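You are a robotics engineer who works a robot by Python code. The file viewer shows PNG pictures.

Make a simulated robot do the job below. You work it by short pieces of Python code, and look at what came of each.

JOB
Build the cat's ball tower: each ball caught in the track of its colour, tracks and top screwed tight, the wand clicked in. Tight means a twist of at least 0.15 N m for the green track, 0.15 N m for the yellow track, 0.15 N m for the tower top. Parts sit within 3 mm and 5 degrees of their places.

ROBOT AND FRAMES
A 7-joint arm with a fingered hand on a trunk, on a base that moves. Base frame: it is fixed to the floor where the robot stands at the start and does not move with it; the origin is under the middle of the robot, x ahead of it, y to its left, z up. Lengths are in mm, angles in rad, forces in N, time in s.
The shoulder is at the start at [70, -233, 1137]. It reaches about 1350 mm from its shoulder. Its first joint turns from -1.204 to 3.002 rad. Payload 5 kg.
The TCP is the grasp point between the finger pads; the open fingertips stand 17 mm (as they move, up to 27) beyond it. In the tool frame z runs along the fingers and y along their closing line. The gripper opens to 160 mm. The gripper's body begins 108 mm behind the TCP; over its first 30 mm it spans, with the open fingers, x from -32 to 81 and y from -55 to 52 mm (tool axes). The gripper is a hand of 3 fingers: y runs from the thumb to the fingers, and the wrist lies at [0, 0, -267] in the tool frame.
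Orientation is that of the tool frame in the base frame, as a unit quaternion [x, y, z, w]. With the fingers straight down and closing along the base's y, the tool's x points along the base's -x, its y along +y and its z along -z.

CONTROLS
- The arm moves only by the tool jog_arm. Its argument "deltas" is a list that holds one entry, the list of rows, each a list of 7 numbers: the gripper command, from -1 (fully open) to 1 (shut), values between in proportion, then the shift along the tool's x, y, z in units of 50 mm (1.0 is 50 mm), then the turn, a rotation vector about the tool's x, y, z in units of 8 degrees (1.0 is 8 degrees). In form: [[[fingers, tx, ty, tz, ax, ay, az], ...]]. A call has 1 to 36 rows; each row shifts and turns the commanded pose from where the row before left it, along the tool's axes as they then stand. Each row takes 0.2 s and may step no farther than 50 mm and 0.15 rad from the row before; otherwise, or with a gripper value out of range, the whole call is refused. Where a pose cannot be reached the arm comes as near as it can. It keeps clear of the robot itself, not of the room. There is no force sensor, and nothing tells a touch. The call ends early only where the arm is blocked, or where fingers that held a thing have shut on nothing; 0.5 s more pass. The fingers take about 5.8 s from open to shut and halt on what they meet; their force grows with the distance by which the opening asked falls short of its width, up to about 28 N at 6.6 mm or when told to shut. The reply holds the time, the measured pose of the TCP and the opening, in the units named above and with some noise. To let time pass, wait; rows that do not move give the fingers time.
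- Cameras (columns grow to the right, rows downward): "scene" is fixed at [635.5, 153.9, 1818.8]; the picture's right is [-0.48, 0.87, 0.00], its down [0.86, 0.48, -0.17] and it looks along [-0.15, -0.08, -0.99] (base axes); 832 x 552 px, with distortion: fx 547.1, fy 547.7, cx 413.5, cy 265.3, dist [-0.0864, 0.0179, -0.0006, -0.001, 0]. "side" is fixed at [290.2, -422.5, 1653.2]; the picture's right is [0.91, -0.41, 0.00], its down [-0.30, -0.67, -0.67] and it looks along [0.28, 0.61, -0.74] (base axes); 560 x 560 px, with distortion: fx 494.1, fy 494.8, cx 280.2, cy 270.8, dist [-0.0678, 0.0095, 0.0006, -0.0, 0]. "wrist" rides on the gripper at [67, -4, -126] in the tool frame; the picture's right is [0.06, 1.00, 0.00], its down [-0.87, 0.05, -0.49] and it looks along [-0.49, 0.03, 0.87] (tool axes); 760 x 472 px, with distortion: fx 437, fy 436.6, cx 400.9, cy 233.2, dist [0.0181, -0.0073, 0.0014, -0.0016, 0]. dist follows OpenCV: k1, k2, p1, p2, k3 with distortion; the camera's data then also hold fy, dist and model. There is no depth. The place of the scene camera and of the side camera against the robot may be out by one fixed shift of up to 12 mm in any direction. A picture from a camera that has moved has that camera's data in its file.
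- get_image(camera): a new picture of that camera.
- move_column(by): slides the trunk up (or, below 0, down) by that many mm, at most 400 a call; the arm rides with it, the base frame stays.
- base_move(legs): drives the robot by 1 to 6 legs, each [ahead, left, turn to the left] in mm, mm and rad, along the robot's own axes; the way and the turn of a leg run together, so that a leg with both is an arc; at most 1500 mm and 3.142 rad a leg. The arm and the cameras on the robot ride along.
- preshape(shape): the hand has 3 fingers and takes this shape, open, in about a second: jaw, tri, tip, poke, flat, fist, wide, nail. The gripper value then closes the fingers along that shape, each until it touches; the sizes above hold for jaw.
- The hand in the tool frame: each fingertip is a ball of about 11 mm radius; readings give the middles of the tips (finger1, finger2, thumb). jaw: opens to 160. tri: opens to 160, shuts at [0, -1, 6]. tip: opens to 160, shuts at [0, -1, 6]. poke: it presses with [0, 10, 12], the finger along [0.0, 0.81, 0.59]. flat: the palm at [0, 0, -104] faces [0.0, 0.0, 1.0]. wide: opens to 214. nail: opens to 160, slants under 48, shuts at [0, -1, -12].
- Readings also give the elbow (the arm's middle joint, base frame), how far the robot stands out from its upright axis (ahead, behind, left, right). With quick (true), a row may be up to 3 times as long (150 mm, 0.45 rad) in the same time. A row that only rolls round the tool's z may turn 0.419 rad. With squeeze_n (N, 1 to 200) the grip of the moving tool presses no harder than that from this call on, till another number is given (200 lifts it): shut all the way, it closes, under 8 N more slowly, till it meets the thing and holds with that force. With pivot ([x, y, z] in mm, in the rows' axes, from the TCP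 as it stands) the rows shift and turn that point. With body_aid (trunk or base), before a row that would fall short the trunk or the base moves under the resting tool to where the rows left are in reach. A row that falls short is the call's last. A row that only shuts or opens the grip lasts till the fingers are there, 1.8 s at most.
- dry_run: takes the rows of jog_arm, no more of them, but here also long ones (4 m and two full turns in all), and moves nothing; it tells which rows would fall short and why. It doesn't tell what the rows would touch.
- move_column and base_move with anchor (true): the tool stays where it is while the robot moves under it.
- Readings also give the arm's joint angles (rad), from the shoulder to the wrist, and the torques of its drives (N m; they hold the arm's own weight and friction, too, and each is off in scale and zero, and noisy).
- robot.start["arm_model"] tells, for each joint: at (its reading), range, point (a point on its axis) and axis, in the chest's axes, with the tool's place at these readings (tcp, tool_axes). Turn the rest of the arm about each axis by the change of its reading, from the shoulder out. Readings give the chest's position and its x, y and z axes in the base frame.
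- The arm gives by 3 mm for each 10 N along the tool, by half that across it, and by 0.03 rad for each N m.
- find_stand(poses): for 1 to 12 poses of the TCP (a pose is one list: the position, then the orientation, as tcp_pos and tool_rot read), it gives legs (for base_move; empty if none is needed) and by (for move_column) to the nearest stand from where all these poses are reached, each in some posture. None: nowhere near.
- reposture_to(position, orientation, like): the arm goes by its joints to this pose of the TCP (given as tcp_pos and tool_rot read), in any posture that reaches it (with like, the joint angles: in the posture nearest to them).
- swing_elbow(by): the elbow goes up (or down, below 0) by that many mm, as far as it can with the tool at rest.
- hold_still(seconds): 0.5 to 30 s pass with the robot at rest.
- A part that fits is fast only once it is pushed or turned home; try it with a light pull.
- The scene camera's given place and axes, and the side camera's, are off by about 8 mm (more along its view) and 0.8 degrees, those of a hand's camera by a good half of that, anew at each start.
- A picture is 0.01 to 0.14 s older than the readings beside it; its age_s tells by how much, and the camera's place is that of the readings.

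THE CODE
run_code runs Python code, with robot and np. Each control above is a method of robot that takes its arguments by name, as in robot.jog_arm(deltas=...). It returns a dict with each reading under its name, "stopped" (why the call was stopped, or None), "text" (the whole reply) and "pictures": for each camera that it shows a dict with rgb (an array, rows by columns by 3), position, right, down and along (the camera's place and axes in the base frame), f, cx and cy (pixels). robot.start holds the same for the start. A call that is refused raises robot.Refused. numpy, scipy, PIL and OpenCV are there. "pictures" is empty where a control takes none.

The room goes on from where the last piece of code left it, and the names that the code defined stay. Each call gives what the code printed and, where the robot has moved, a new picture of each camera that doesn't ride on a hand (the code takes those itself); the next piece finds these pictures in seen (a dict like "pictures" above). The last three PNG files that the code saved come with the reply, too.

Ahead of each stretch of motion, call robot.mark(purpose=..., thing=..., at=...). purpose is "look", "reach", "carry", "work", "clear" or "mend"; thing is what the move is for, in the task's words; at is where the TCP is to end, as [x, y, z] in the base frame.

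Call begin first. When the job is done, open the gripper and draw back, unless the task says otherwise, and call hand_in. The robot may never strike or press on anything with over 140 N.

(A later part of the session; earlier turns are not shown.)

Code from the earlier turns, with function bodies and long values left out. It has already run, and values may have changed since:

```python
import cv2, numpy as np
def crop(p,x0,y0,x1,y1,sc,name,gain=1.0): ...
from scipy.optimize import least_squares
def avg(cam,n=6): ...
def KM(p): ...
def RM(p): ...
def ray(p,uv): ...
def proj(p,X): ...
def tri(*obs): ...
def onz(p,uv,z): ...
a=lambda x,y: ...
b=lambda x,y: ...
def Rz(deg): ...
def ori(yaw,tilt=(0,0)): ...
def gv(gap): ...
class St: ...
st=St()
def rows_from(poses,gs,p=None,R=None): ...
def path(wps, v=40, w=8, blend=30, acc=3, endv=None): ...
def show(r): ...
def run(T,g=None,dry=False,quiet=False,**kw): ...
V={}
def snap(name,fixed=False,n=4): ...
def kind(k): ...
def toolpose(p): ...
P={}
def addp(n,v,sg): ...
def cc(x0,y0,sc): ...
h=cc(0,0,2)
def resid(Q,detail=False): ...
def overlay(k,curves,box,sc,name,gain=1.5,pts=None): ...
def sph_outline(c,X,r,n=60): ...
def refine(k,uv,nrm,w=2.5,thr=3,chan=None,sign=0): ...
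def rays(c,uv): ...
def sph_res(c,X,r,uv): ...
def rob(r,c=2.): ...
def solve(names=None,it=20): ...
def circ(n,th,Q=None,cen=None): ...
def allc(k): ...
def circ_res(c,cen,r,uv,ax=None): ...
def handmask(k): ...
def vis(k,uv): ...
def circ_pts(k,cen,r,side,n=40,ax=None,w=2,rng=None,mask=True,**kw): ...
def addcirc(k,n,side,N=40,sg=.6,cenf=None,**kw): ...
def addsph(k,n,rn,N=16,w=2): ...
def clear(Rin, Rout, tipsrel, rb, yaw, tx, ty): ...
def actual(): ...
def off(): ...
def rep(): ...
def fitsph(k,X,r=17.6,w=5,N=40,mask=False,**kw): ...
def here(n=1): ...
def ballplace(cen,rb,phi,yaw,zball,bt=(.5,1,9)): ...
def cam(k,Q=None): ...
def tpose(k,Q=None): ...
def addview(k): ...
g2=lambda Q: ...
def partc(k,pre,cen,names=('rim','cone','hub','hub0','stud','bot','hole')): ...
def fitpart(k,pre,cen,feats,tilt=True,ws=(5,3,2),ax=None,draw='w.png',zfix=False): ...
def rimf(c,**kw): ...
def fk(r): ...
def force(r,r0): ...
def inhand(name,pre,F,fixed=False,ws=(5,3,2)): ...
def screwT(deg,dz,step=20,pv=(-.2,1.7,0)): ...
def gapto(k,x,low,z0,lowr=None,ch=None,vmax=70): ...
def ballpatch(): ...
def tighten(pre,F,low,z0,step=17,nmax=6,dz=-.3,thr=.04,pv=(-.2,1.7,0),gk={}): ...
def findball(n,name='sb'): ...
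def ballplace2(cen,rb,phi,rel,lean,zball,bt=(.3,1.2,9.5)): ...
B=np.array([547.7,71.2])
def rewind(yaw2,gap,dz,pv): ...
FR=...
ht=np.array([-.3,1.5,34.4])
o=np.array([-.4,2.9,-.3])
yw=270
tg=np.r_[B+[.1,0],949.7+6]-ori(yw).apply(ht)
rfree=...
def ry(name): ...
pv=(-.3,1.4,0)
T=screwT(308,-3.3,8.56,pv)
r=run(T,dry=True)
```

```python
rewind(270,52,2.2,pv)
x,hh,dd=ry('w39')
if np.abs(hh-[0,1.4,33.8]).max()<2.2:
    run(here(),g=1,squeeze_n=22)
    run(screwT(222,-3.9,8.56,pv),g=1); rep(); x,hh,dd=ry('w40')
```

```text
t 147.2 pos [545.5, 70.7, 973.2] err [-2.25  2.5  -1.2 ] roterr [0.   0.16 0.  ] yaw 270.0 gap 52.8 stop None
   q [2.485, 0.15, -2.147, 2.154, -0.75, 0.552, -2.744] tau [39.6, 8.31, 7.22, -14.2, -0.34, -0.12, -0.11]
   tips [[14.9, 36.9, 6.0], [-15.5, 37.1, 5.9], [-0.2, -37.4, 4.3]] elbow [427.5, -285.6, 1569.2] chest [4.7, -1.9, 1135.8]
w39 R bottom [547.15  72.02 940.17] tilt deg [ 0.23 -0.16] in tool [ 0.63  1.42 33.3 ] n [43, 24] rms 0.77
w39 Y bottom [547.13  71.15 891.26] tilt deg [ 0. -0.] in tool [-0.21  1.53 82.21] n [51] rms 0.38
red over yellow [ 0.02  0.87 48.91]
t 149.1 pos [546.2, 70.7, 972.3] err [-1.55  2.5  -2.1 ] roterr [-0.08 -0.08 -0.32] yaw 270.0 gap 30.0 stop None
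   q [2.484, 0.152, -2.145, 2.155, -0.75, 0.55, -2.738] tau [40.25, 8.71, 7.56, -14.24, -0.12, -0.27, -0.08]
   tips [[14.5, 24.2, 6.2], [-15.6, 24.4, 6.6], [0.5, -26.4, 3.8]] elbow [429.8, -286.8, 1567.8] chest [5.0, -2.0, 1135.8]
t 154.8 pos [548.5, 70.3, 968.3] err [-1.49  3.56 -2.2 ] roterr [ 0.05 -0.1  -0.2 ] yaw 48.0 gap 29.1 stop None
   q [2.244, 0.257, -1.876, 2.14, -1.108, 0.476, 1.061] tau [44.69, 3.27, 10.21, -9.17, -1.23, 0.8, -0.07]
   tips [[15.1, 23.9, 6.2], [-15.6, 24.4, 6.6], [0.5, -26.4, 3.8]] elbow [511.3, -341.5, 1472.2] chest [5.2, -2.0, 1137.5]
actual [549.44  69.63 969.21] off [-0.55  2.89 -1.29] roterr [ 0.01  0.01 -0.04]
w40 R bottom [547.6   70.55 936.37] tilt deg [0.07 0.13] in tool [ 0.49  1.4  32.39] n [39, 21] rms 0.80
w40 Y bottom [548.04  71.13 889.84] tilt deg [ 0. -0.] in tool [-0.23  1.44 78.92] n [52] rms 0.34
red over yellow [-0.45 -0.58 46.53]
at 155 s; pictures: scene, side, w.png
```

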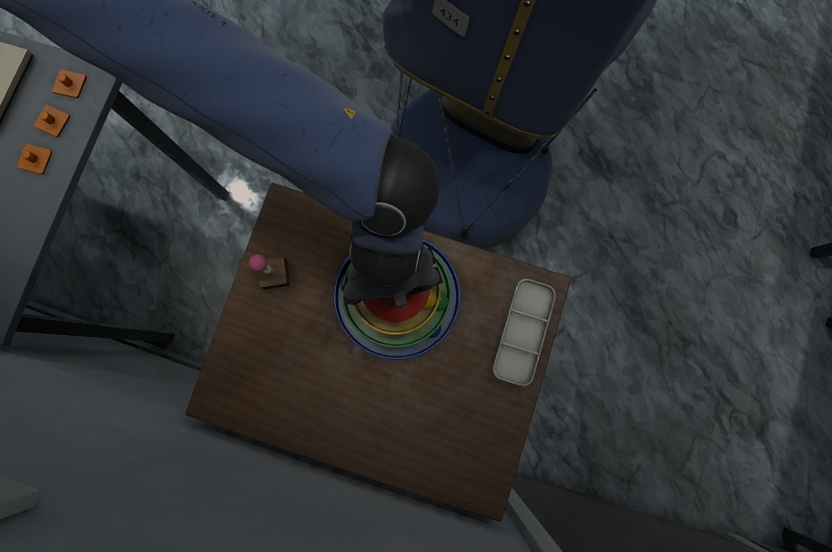

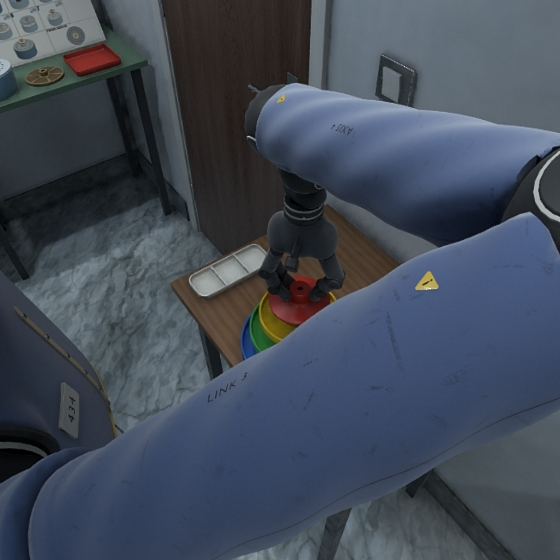

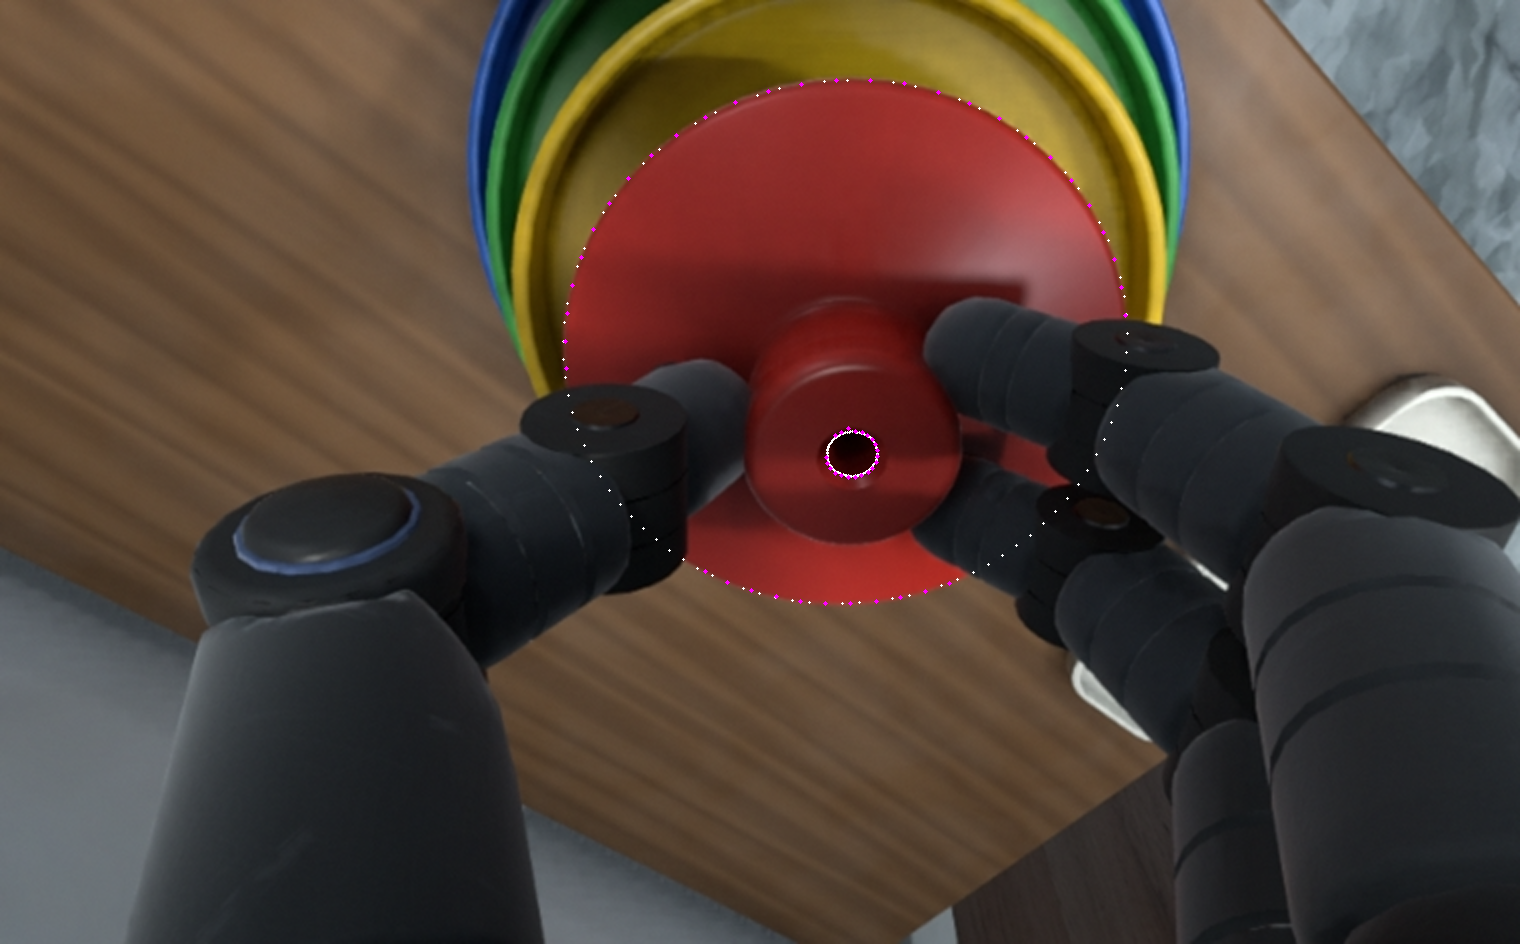

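```python
ps=[ballpatch()]
for stp in(17,9,8):
    r=run(screwT(stp,-.4,8.56,pv),g=1); x,hh,dd=ry('w41'); ps.append(ballpatch())
    if r['stopped'] or r['joint torques'][6]>.155: break
im=np.hstack(ps); crop(im,0,0,im.shape[1],65,4,'b.png',2)
```

```text
t 155.6 pos [548.3, 68.6, 969.1] err [-1.31  2.05 -1.  ] roterr [-0.08 -0.14  0.1 ] yaw 31.0 gap 29.8 stop None
   q [2.232, 0.257, -1.859, 2.14, -1.133, 0.473, 1.351] tau [43.94, 4.64, 9.6, -10.87, -0.58, 0.28, 0.1]
   tips [[15.1, 23.9, 6.2], [-15.6, 24.4, 6.6], [0.5, -26.4, 3.8]] elbow [513.9, -342.4, 1468.4] chest [4.1, -2.4, 1135.8]
w41 R bottom [547.43  70.78 936.49] tilt deg [-0.09  0.22] in tool [-0.03  1.75 32.33] n [38, 23] rms 0.82
w41 Y bottom [548.15  71.02 890.17] tilt deg [0. 0.] in tool [-0.72  1.85 78.65] n [53] rms 0.27
red over yellow [-0.72 -0.24 46.32]
t 156.4 pos [544.2, 68.4, 969.1] err [-5.2   1.91 -0.6 ] roterr [0.07 0.25 0.49] yaw 22.0 gap 29.8 stop None
   q [2.225, 0.26, -1.855, 2.143, -1.133, 0.473, 1.503] tau [44.39, 2.82, 9.65, -13.78, -0.46, -1.48, 0.03]
   tips [[14.6, 20.6, 4.1], [-14.9, 26.3, 6.3], [0.5, -26.4, 3.8]] elbow [515.9, -343.5, 1467.0] chest [4.3, -3.3, 1137.9]
w41 R bottom [547.39  71.13 936.28] tilt deg [-0.13  0.1 ] in tool [-2.33  1.3  32.21] n [38, 20] rms 0.92
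w41 Y bottom [548.11  71.27 890.18] tilt deg [0. 0.] in tool [-3.13  1.15 78.3 ] n [55] rms 0.23
red over yellow [-0.71 -0.15 46.09]
t 157.0 pos [544.1, 69.0, 969.9] err [-5.1   2.53  0.6 ] roterr [ 0.14 -0.21  0.59] yaw 14.0 gap 28.9 stop None
   q [2.215, 0.264, -1.843, 2.145, -1.145, 0.463, 1.644] tau [44.07, 5.8, 8.93, -15.87, -1.1, -2.86, 0.16]
   tips [[15.0, 19.1, 4.7], [-14.9, 26.3, 6.3], [0.5, -26.4, 3.8]] elbow [521.2, -345.1, 1460.6] chest [4.4, -2.5, 1137.7]
w41 R bottom [548.76  71.88 937.18] tilt deg [-0.49  0.4 ] in tool [-3.53  1.15 32.28] n [39, 17] rms 0.84
w41 Y bottom [549.5   71.97 891.29] tilt deg [ 0. -0.] in tool [-4.01  1.03 78.18] n [56] rms 0.28
red over yellow [-0.74 -0.09 45.9 ]
at 157 s; pictures: scene, side, w.png, b.png
```

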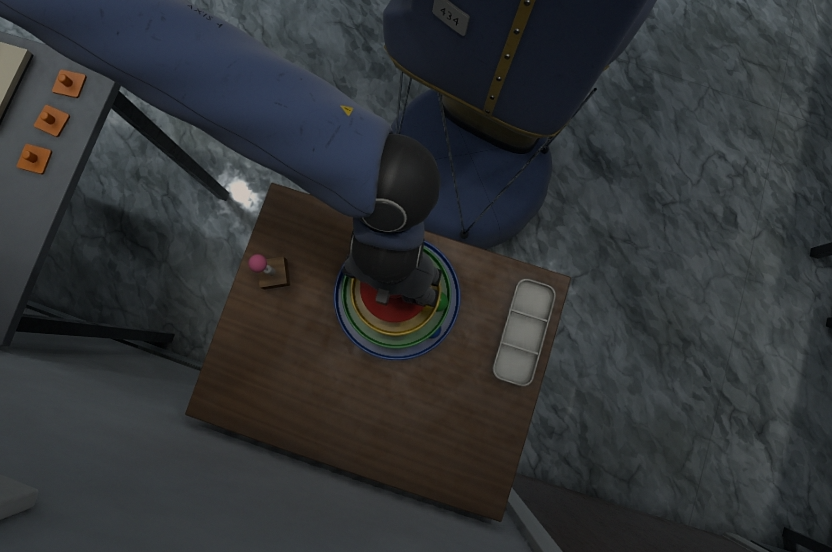

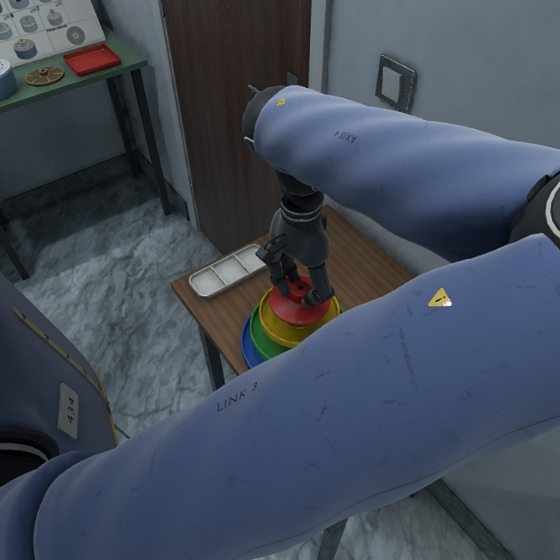

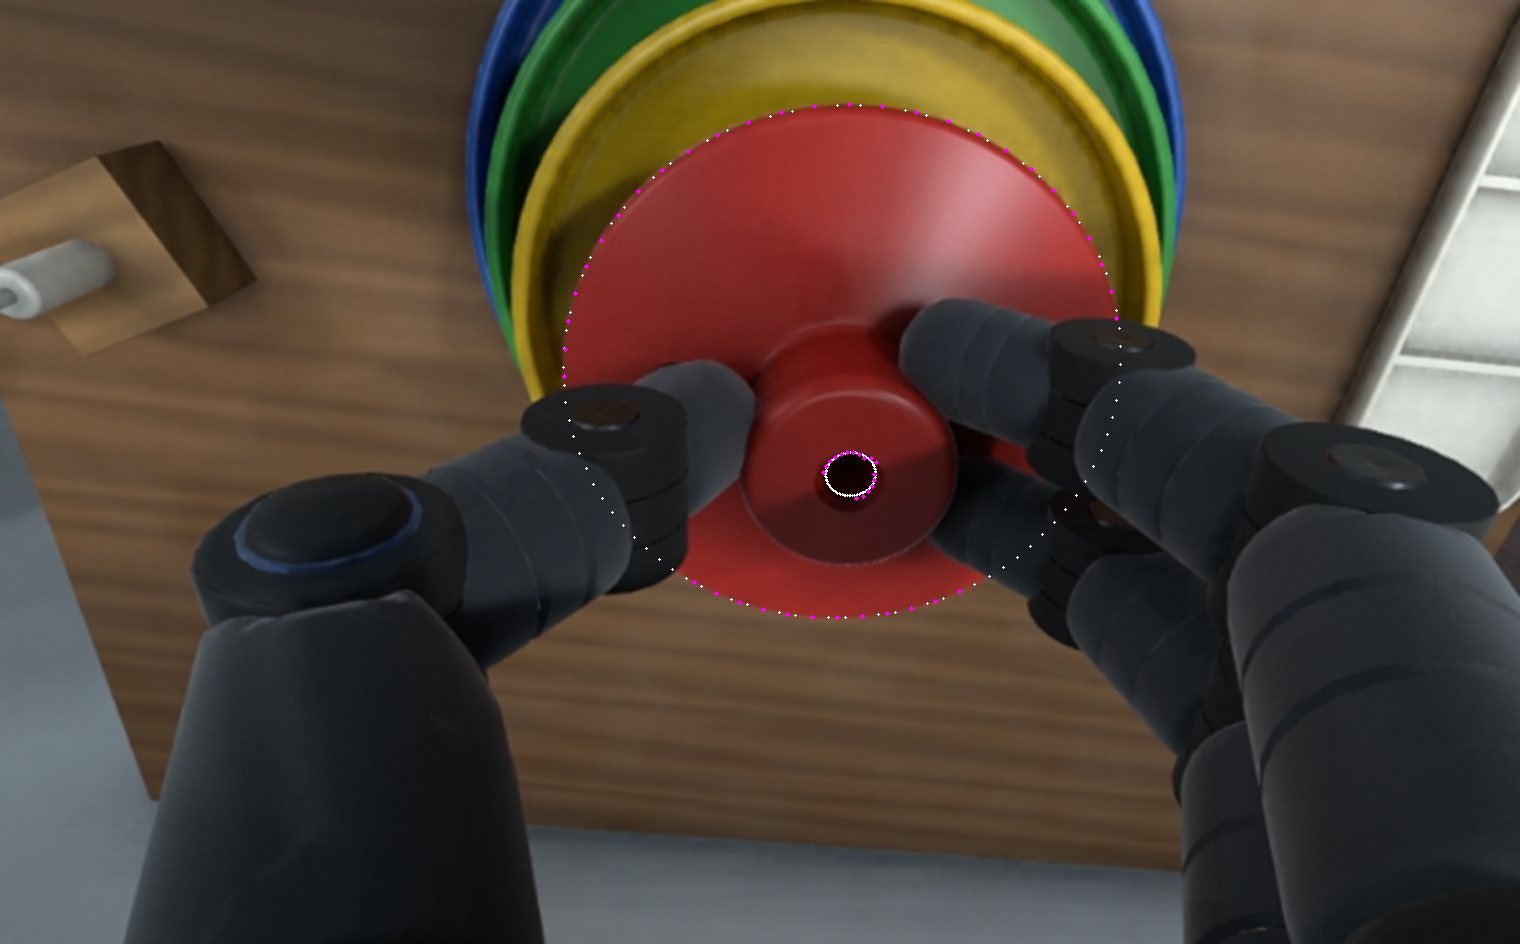

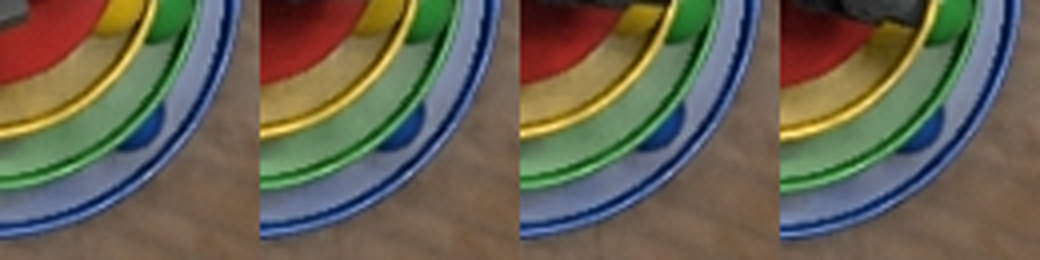

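```python
robot.mark(purpose='clear',thing='tower top',at=[548.,71.,1015.])
run(here(),g=gv(54))
yw=14; o=np.array([-.5,1.8,-.8]); tg=np.r_[P['Wd'],798.6+56.5]-ori(yw).apply([0,3.5,0])
robot.mark(purpose='reach',thing='wand',at=list(map(float,tg)))
T=path([np.r_[st.p[:2],1022,yw],np.r_[(tg-o)[:2],1000,yw],np.r_[(tg-o)[:2],962,yw]],v=32,blend=22,acc=2); print(T[:5])
run(T,g=gv(54)); rep()
snap('w42',True); addview('w42'); X=fitsph('w42',P['pink'],r=14.56)
def wandc(k,cen): return [proj(cam(k),circ(n,np.arange(0,360,15),cen=cen)) for n in('Wtop','Wbot')]
overlay('w42',wandc('w42',np.r_[P['Wd'],P['zt']])+[sph_outline(cam('w42'),P['pink'],14.56)],(0,0,760,472),2,'w.png')
fitpart('w42_scene','B',np.r_[B,P['zt']],rimf('B'),tilt=False,zfix=True,ws=(2,2),draw=None)
```

```text
t 158.5 pos [547.3, 69.1, 967.7] err [-1.9   2.63 -1.6 ] roterr [-0.06 -0.47 -0.11] yaw 14.0 gap 55.2 stop None
   q [2.217, 0.26, -1.845, 2.143, -1.148, 0.461, 1.655] tau [45.71, 3.26, 11.21, -11.46, -0.3, -0.09, -0.13]
   tips [[14.8, 39.0, 6.2], [-15.4, 37.8, 5.9], [0.0, -37.1, 5.3]] elbow [518.9, -344.4, 1462.0] chest [4.2, -2.3, 1136.9]
[[ 549.2    66.47  979.53   14.      0.      0.  ]
 [ 549.2    66.47 1000.     14.      0.      0.  ]
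 [ 555.07   49.62 1020.07   14.      0.      0.  ]
 [ 565.13   20.74 1017.4    14.      0.      0.  ]
 [ 575.18   -8.12 1014.49   14.      0.      0.  ]]
t 161.4 pos [620.6, -149.2, 960.4] err [-4.72  2.86 -1.6 ] roterr [-0.17 -0.48 -0.11] yaw 14.0 gap 54.3 stop None
   q [2.269, 0.614, -2.044, 2.161, -1.229, 0.429, 1.243] tau [44.21, -9.55, 11.73, -10.25, -0.17, -0.24, -0.11]
   tips [[15.4, 37.4, 6.3], [-15.4, 37.8, 5.9], [0.0, -38.9, 5.0]] elbow [448.3, -532.7, 1430.0] chest [4.3, -2.4, 1136.8]
actual [ 622.93 -148.68  961.64] off [-2.39  3.38 -0.36] roterr [-0.12 -0.43 -0.01]
sphere [ 621.77 -147.38  924.08] in tool [ 1.06  1.68 37.55] 40 0.2873304318820565
w42_scene B bottom [548.47  72.08 798.6 ] tilt deg [0. 0.] in tool [548.47  72.08 798.6 ] n [76] rms 0.25
at 161 s; pictures: scene, side, w.png
```

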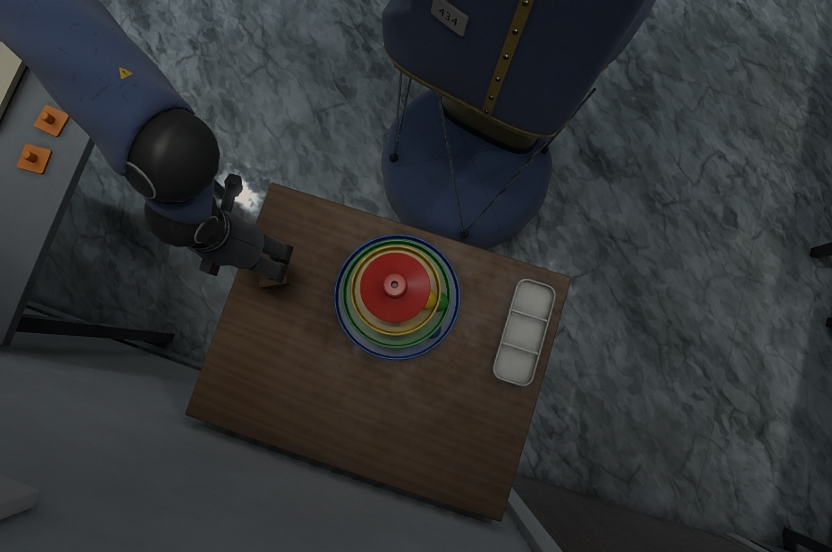

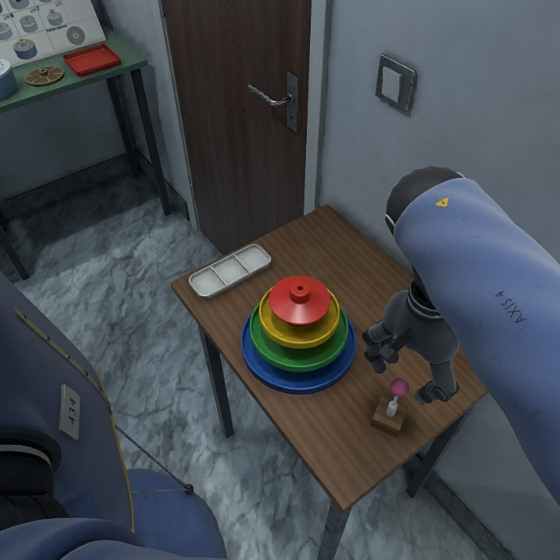

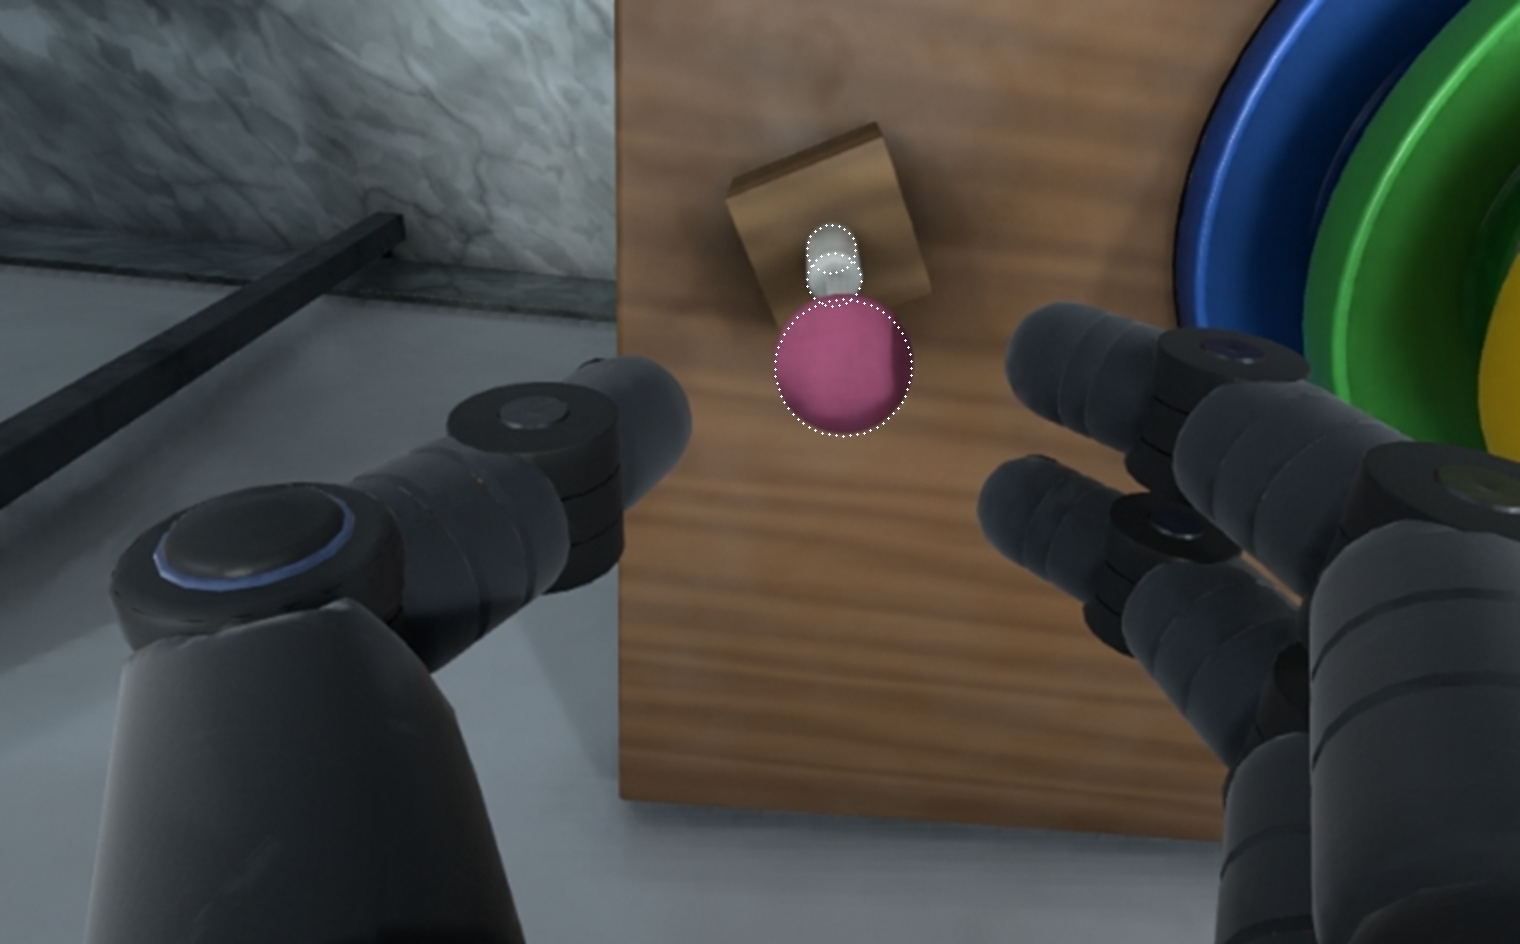

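```python
t,R=tpose('w42'); Wd=np.array([623.4,-147.1]); dl=np.r_[Wd,855.1]-ori(yw).apply([0,3.8,0])-t; print(dl)
T=path([np.r_[st.p+dl*[1,1,.15],yw],np.r_[st.p+dl,yw]],v=20,acc=2,blend=8)
run(T,g=[gv(54) if q[2]>897 else gv(30) for q in T]); rep()
snap('w43',True); addview('w43'); X=fitsph('w43',np.r_[Wd,921],r=14.9,w=8)
overlay('w43',wandc('w43',np.r_[Wd,P['zt']])+[sph_outline(cam('w43'),np.r_[Wd,921],14.9)],(0,0,760,472),2,'w.png')
t,R=tpose('w43'); print(R.T@(np.r_[Wd,850]-t))
```

```text
[   2.55   -1.85 -105.92]
t 163.6 pos [625.5, -152.0, 854.7] err [-2.37  1.9  -1.38] roterr [-0.09 -0.24 -0.11] yaw 14.0 gap 29.6 stop None
   q [2.129, 0.604, -2.114, 2.175, -1.154, 0.251, 1.258] tau [47.37, -7.3, 12.14, -7.31, -0.32, -0.07, -0.13]
   tips [[15.2, 25.4, 6.5], [-15.3, 25.7, 6.2], [0.7, -27.1, 5.3]] elbow [491.0, -525.2, 1376.3] chest [4.5, -2.3, 1136.8]
actual [ 626.   -151.7   857.08] off [-1.87  2.21  1.  ] roterr [-0.07 -0.27 -0.03]
sphere [ 624.12 -147.03  921.4 ] in tool [  0.42   4.83 -64.33] 40 0.21179637267116613
[1.16 5.19 5.87]
at 164 s; pictures: scene, side, w.png
```

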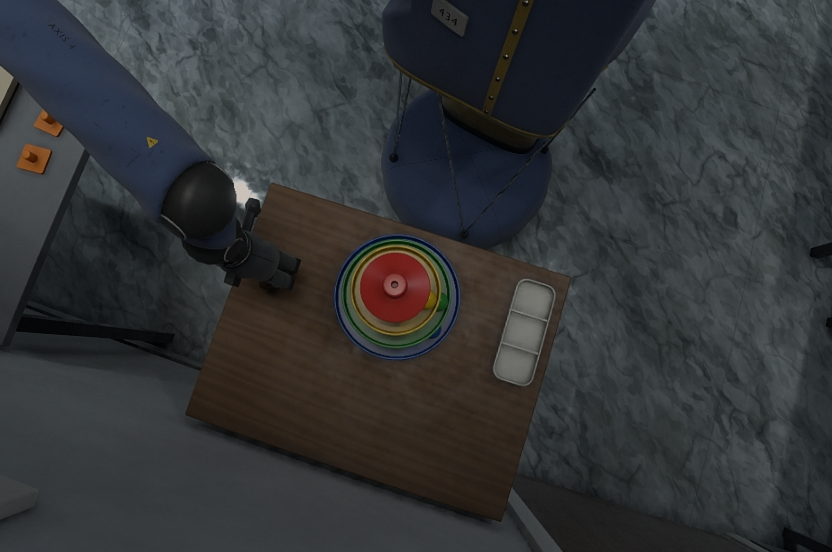

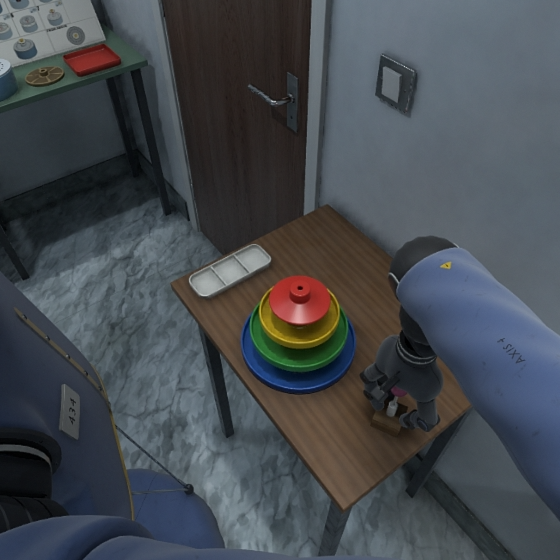

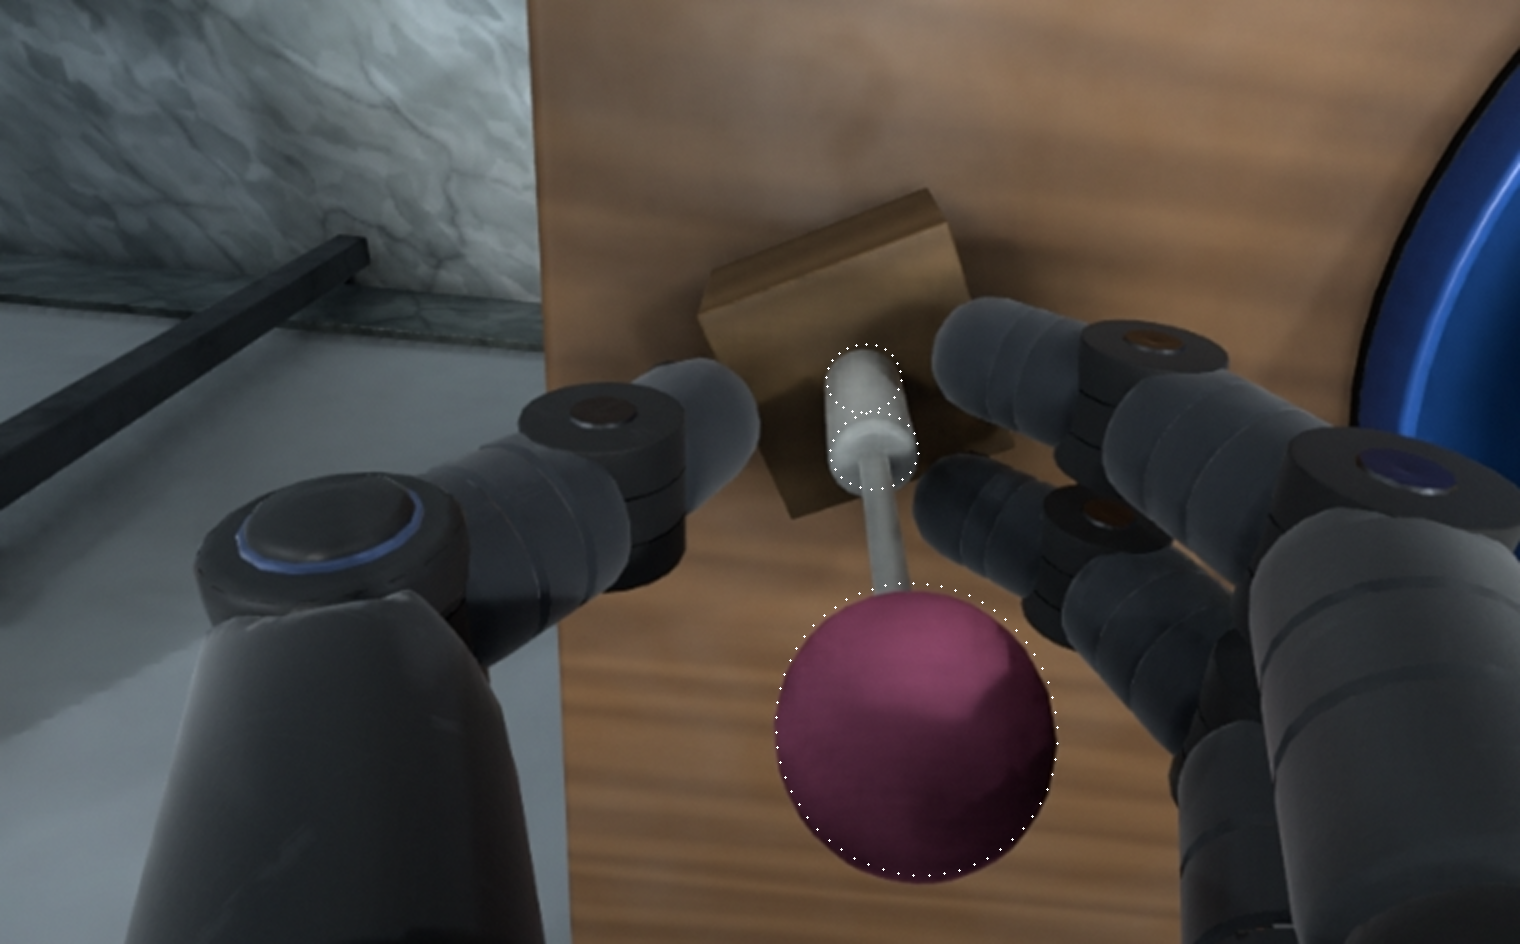

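```python
run(here(),g=1,squeeze_n=16); rep()
snap('w44'); addview('w44'); X=fitsph('w44',X,r=14.9,w=12)
```

```text
t 165.6 pos [625.8, -152.1, 854.7] err [-2.07  1.8  -1.38] roterr [-0.09 -0.24 -0.11] yaw 14.0 gap 2.4 stop None
   q [2.129, 0.604, -2.114, 2.175, -1.154, 0.251, 1.258] tau [47.32, -8.33, 12.12, -6.97, -0.36, -0.11, -0.16]
   tips [[14.9, 3.8, 2.8], [-14.4, 12.9, 5.3], [-0.2, -8.0, 3.3]] elbow [491.0, -525.2, 1376.3] chest [4.6, -2.3, 1136.8]
actual [ 626.31 -151.79  857.19] off [-1.56  2.11  1.11] roterr [-0.06 -0.28 -0.04]
sphere [ 619.97 -146.    927.64] in tool [  4.45   6.99 -70.49] 6 0.6143319270435841
at 166 s; pictures: scene, side, w.png
```

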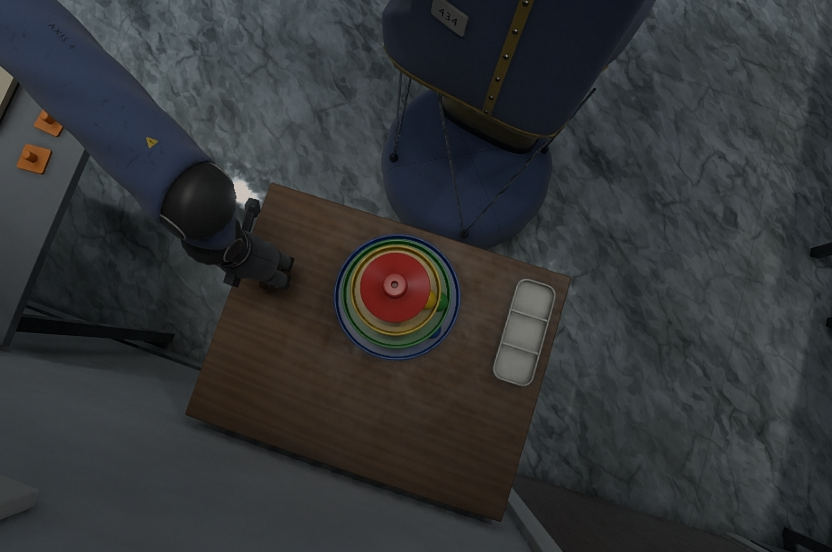

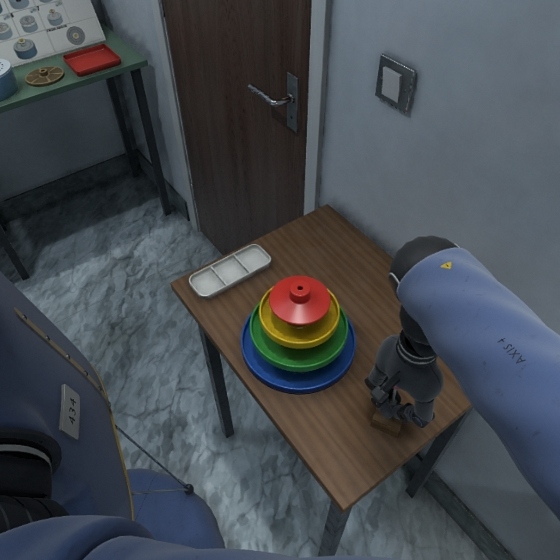

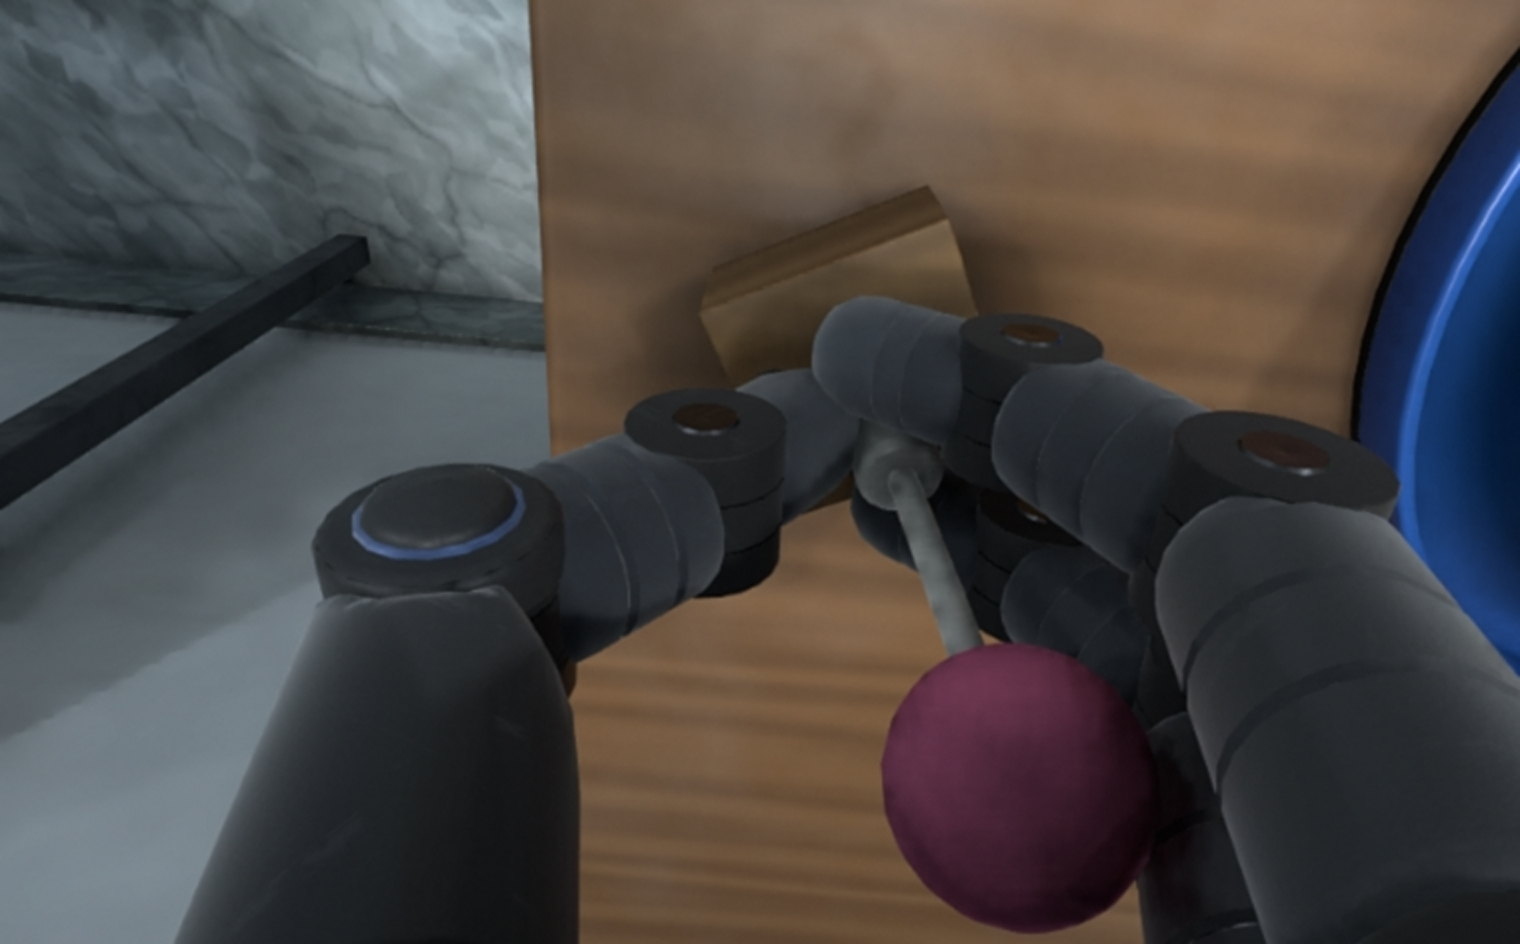

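```python
def wandpose(k,pk,ht_,draw='a.png'):
    c=cam(k); o_,d=ray(c,pk[:2]); X=o_+d*14.9/np.sin(np.arctan(pk[2]/437))*1.12
    for w in(10,5,2):
        uv=sph_outline(c,X,14.9,40); e=refine(k,uv,uv-uv.mean(0),w=w,chan=(-1,1.4,-.4),sign=1,thr=1.5)
        X=least_squares(lambda x:sph_res(c,x,14.9,e),X,loss='cauchy',f_scale=.7).x
    o_,d=ray(c,ht_); t,R=tpose(k); out=[]
    b_=d@(X-o_); disc=b_**2-((X-o_)@(X-o_)-LW**2); H=o_+d*(b_+np.sqrt(disc)); ax=(X-H)/LW
    print(k,'pink in tool',R.T@(X-t),'handle top',R.T@(H-t),'axis tool',R.T@ax,'axis world',ax,'tilt %.1f'%np.degrees(np.arccos(ax[2])),'handle bottom world',H-ax*31.5,len(e))
    return X,H,ax
LW=60.5
crop(V['w43'],370,140,540,320,6,'a.png',2); crop(V['w44'],370,140,540,340,6,'b.png',2.4)
wandpose('w43',(458,368,71),h(874,459)); wandpose('w44',(510,393,70),h(902,474))
p=avg('side',4); crop(p,350,340,450,445,10,'c.png',1.8)
```

```text
w43 pink in tool [  0.09   4.97 -65.53] handle top [ 0.28  5.14 -5.03] axis tool [-0. -0. -1.] axis world [-0. -0.  1.] tilt 0.1 handle bottom world [ 624.25 -146.9   829.41] 33
w44 pink in tool [ -6.14  17.16 -66.21] handle top [-1.64  9.97 -6.31] axis tool [-0.07  0.12 -0.99] axis world [0.04 0.13 0.99] tilt 8.0 handle bottom world [ 623.99 -146.09  831.04] 37
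at 166 s; pictures: a.png, b.png, c.png
```

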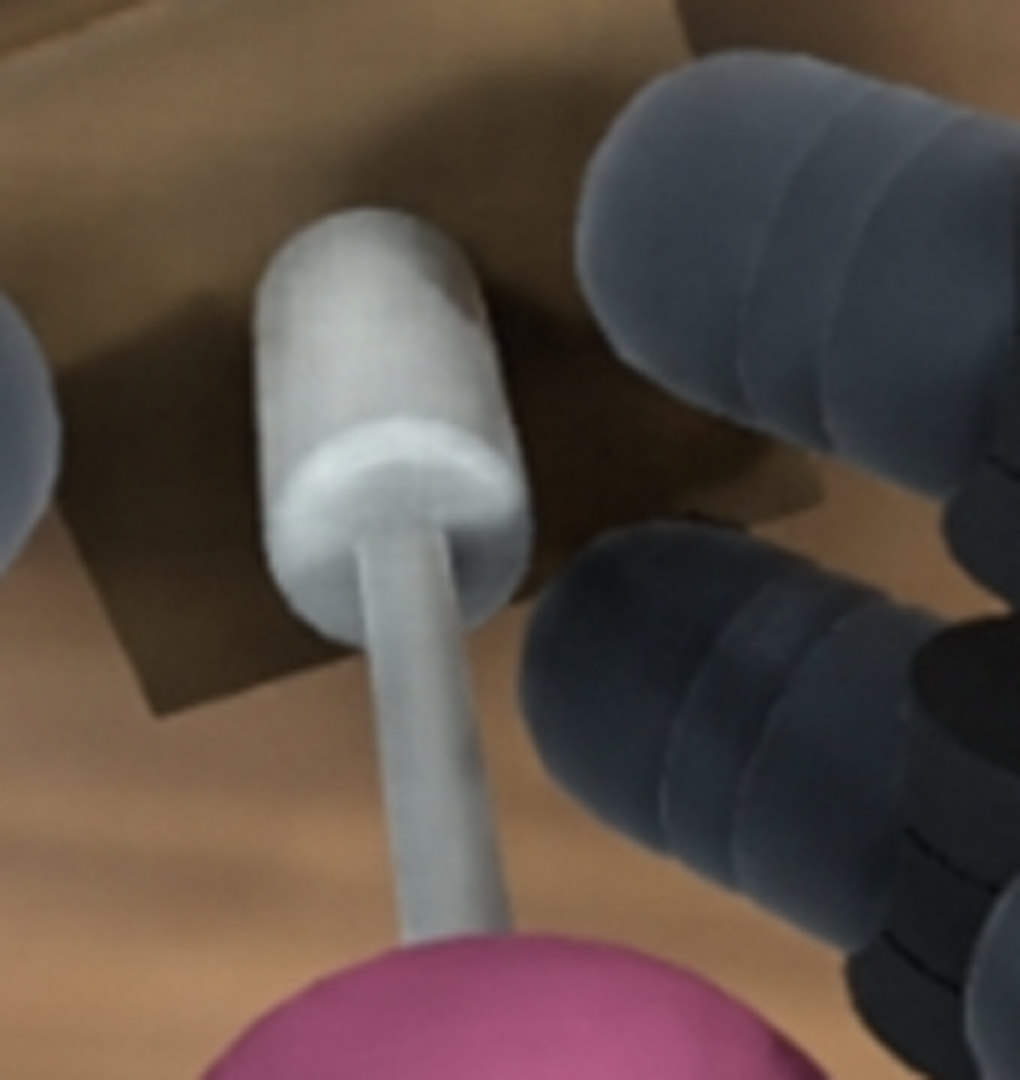

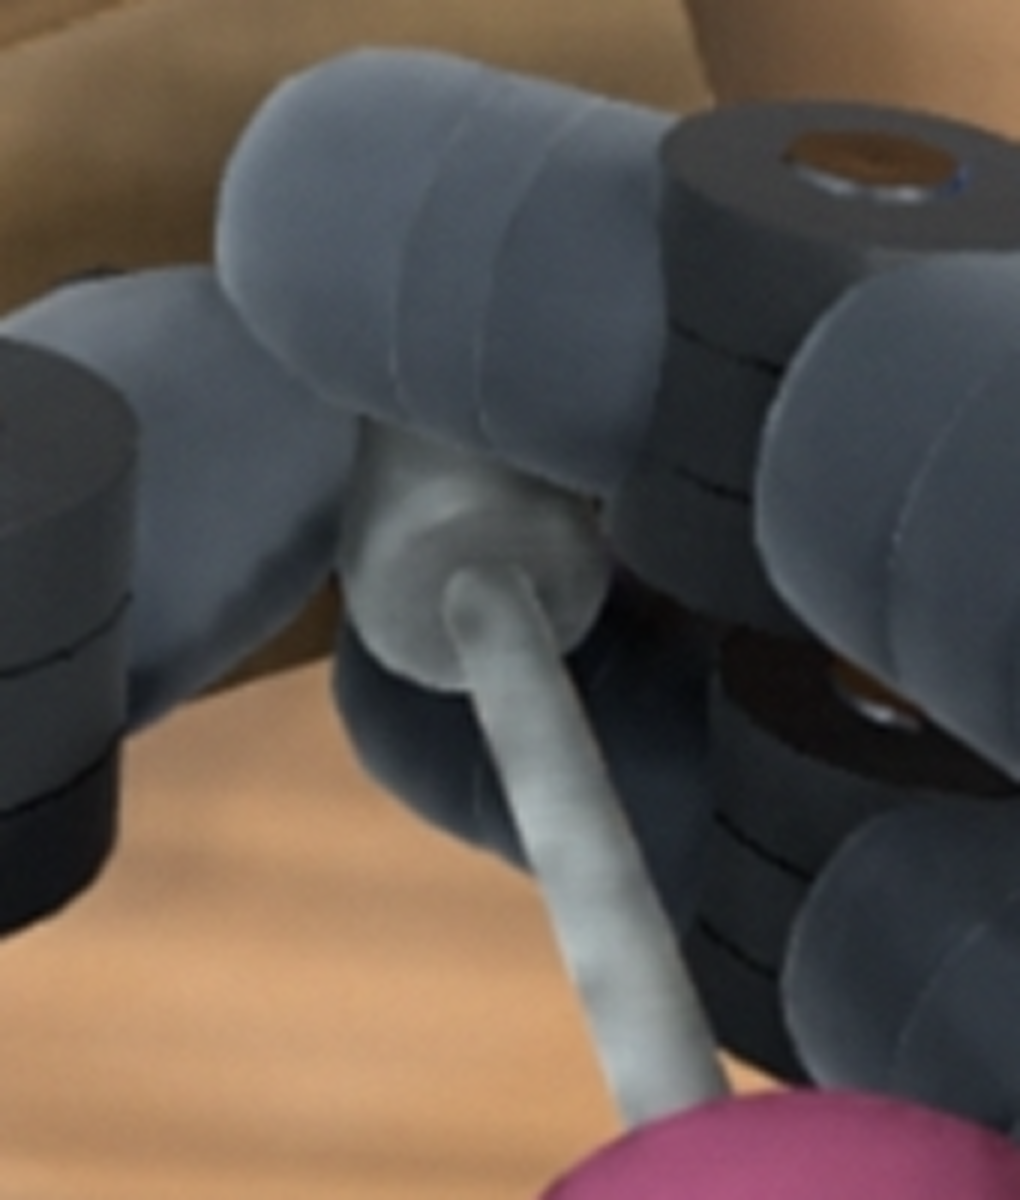

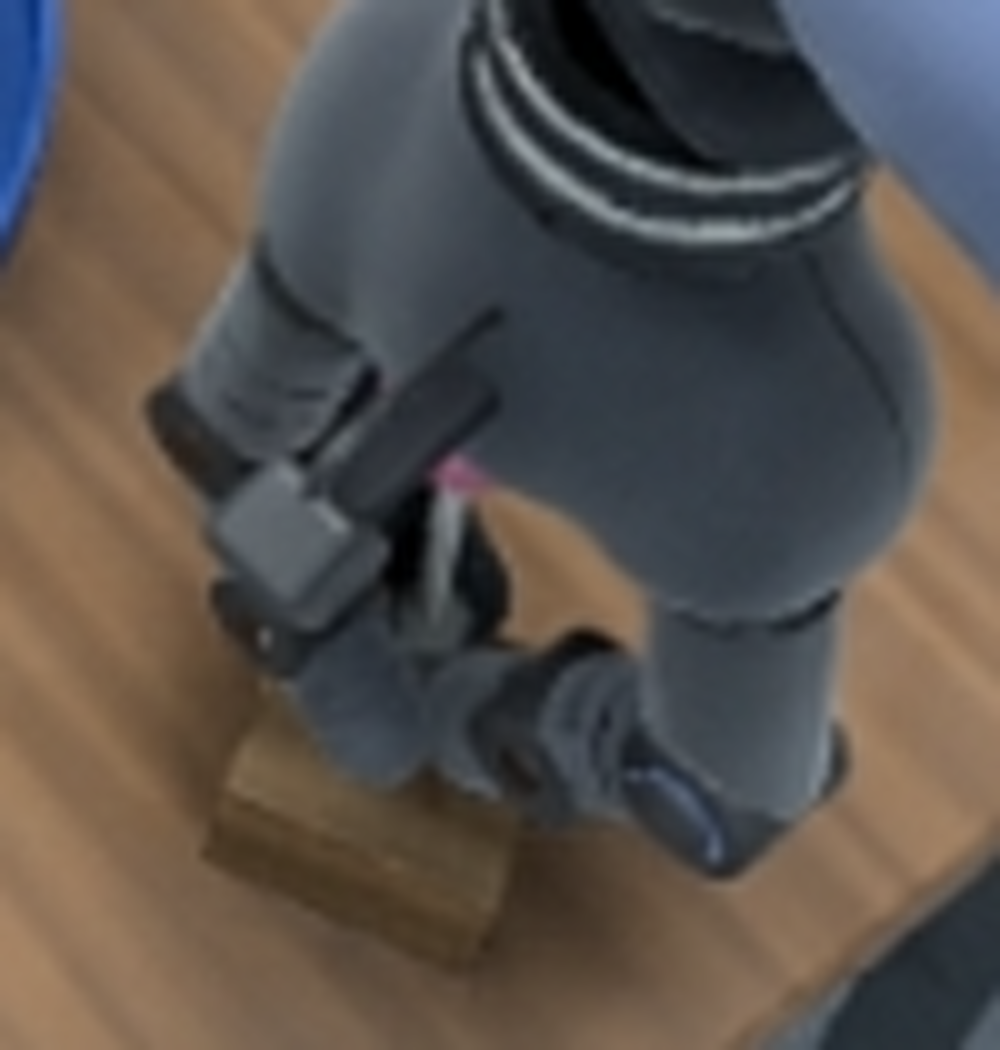

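```python
robot.mark(purpose='mend',thing='wand',at=[625.,-150.,930.])
run(here(),g=gv(46)); rep()
snap('w45',n=2); addview('w45')
```

```text
t 166.9 pos [625.7, -152.1, 855.1] err [-2.17  1.8  -0.98] roterr [-0.09 -0.24 -0.11] yaw 14.0 gap 53.4 stop None
   q [2.129, 0.606, -2.114, 2.175, -1.154, 0.251, 1.257] tau [46.48, -7.64, 12.13, -7.26, -0.24, -0.15, -0.11]
   tips [[14.6, 40.9, 6.0], [-15.0, 40.0, 6.5], [-0.3, -35.1, 5.8]] elbow [491.0, -525.2, 1376.3] chest [4.5, -2.4, 1136.9]
actual [ 626.2  -151.57  856.56] off [-1.68  2.33  0.48] roterr [ 0.   -0.23  0.02]
at 168 s; pictures: scene, side, w.png
```

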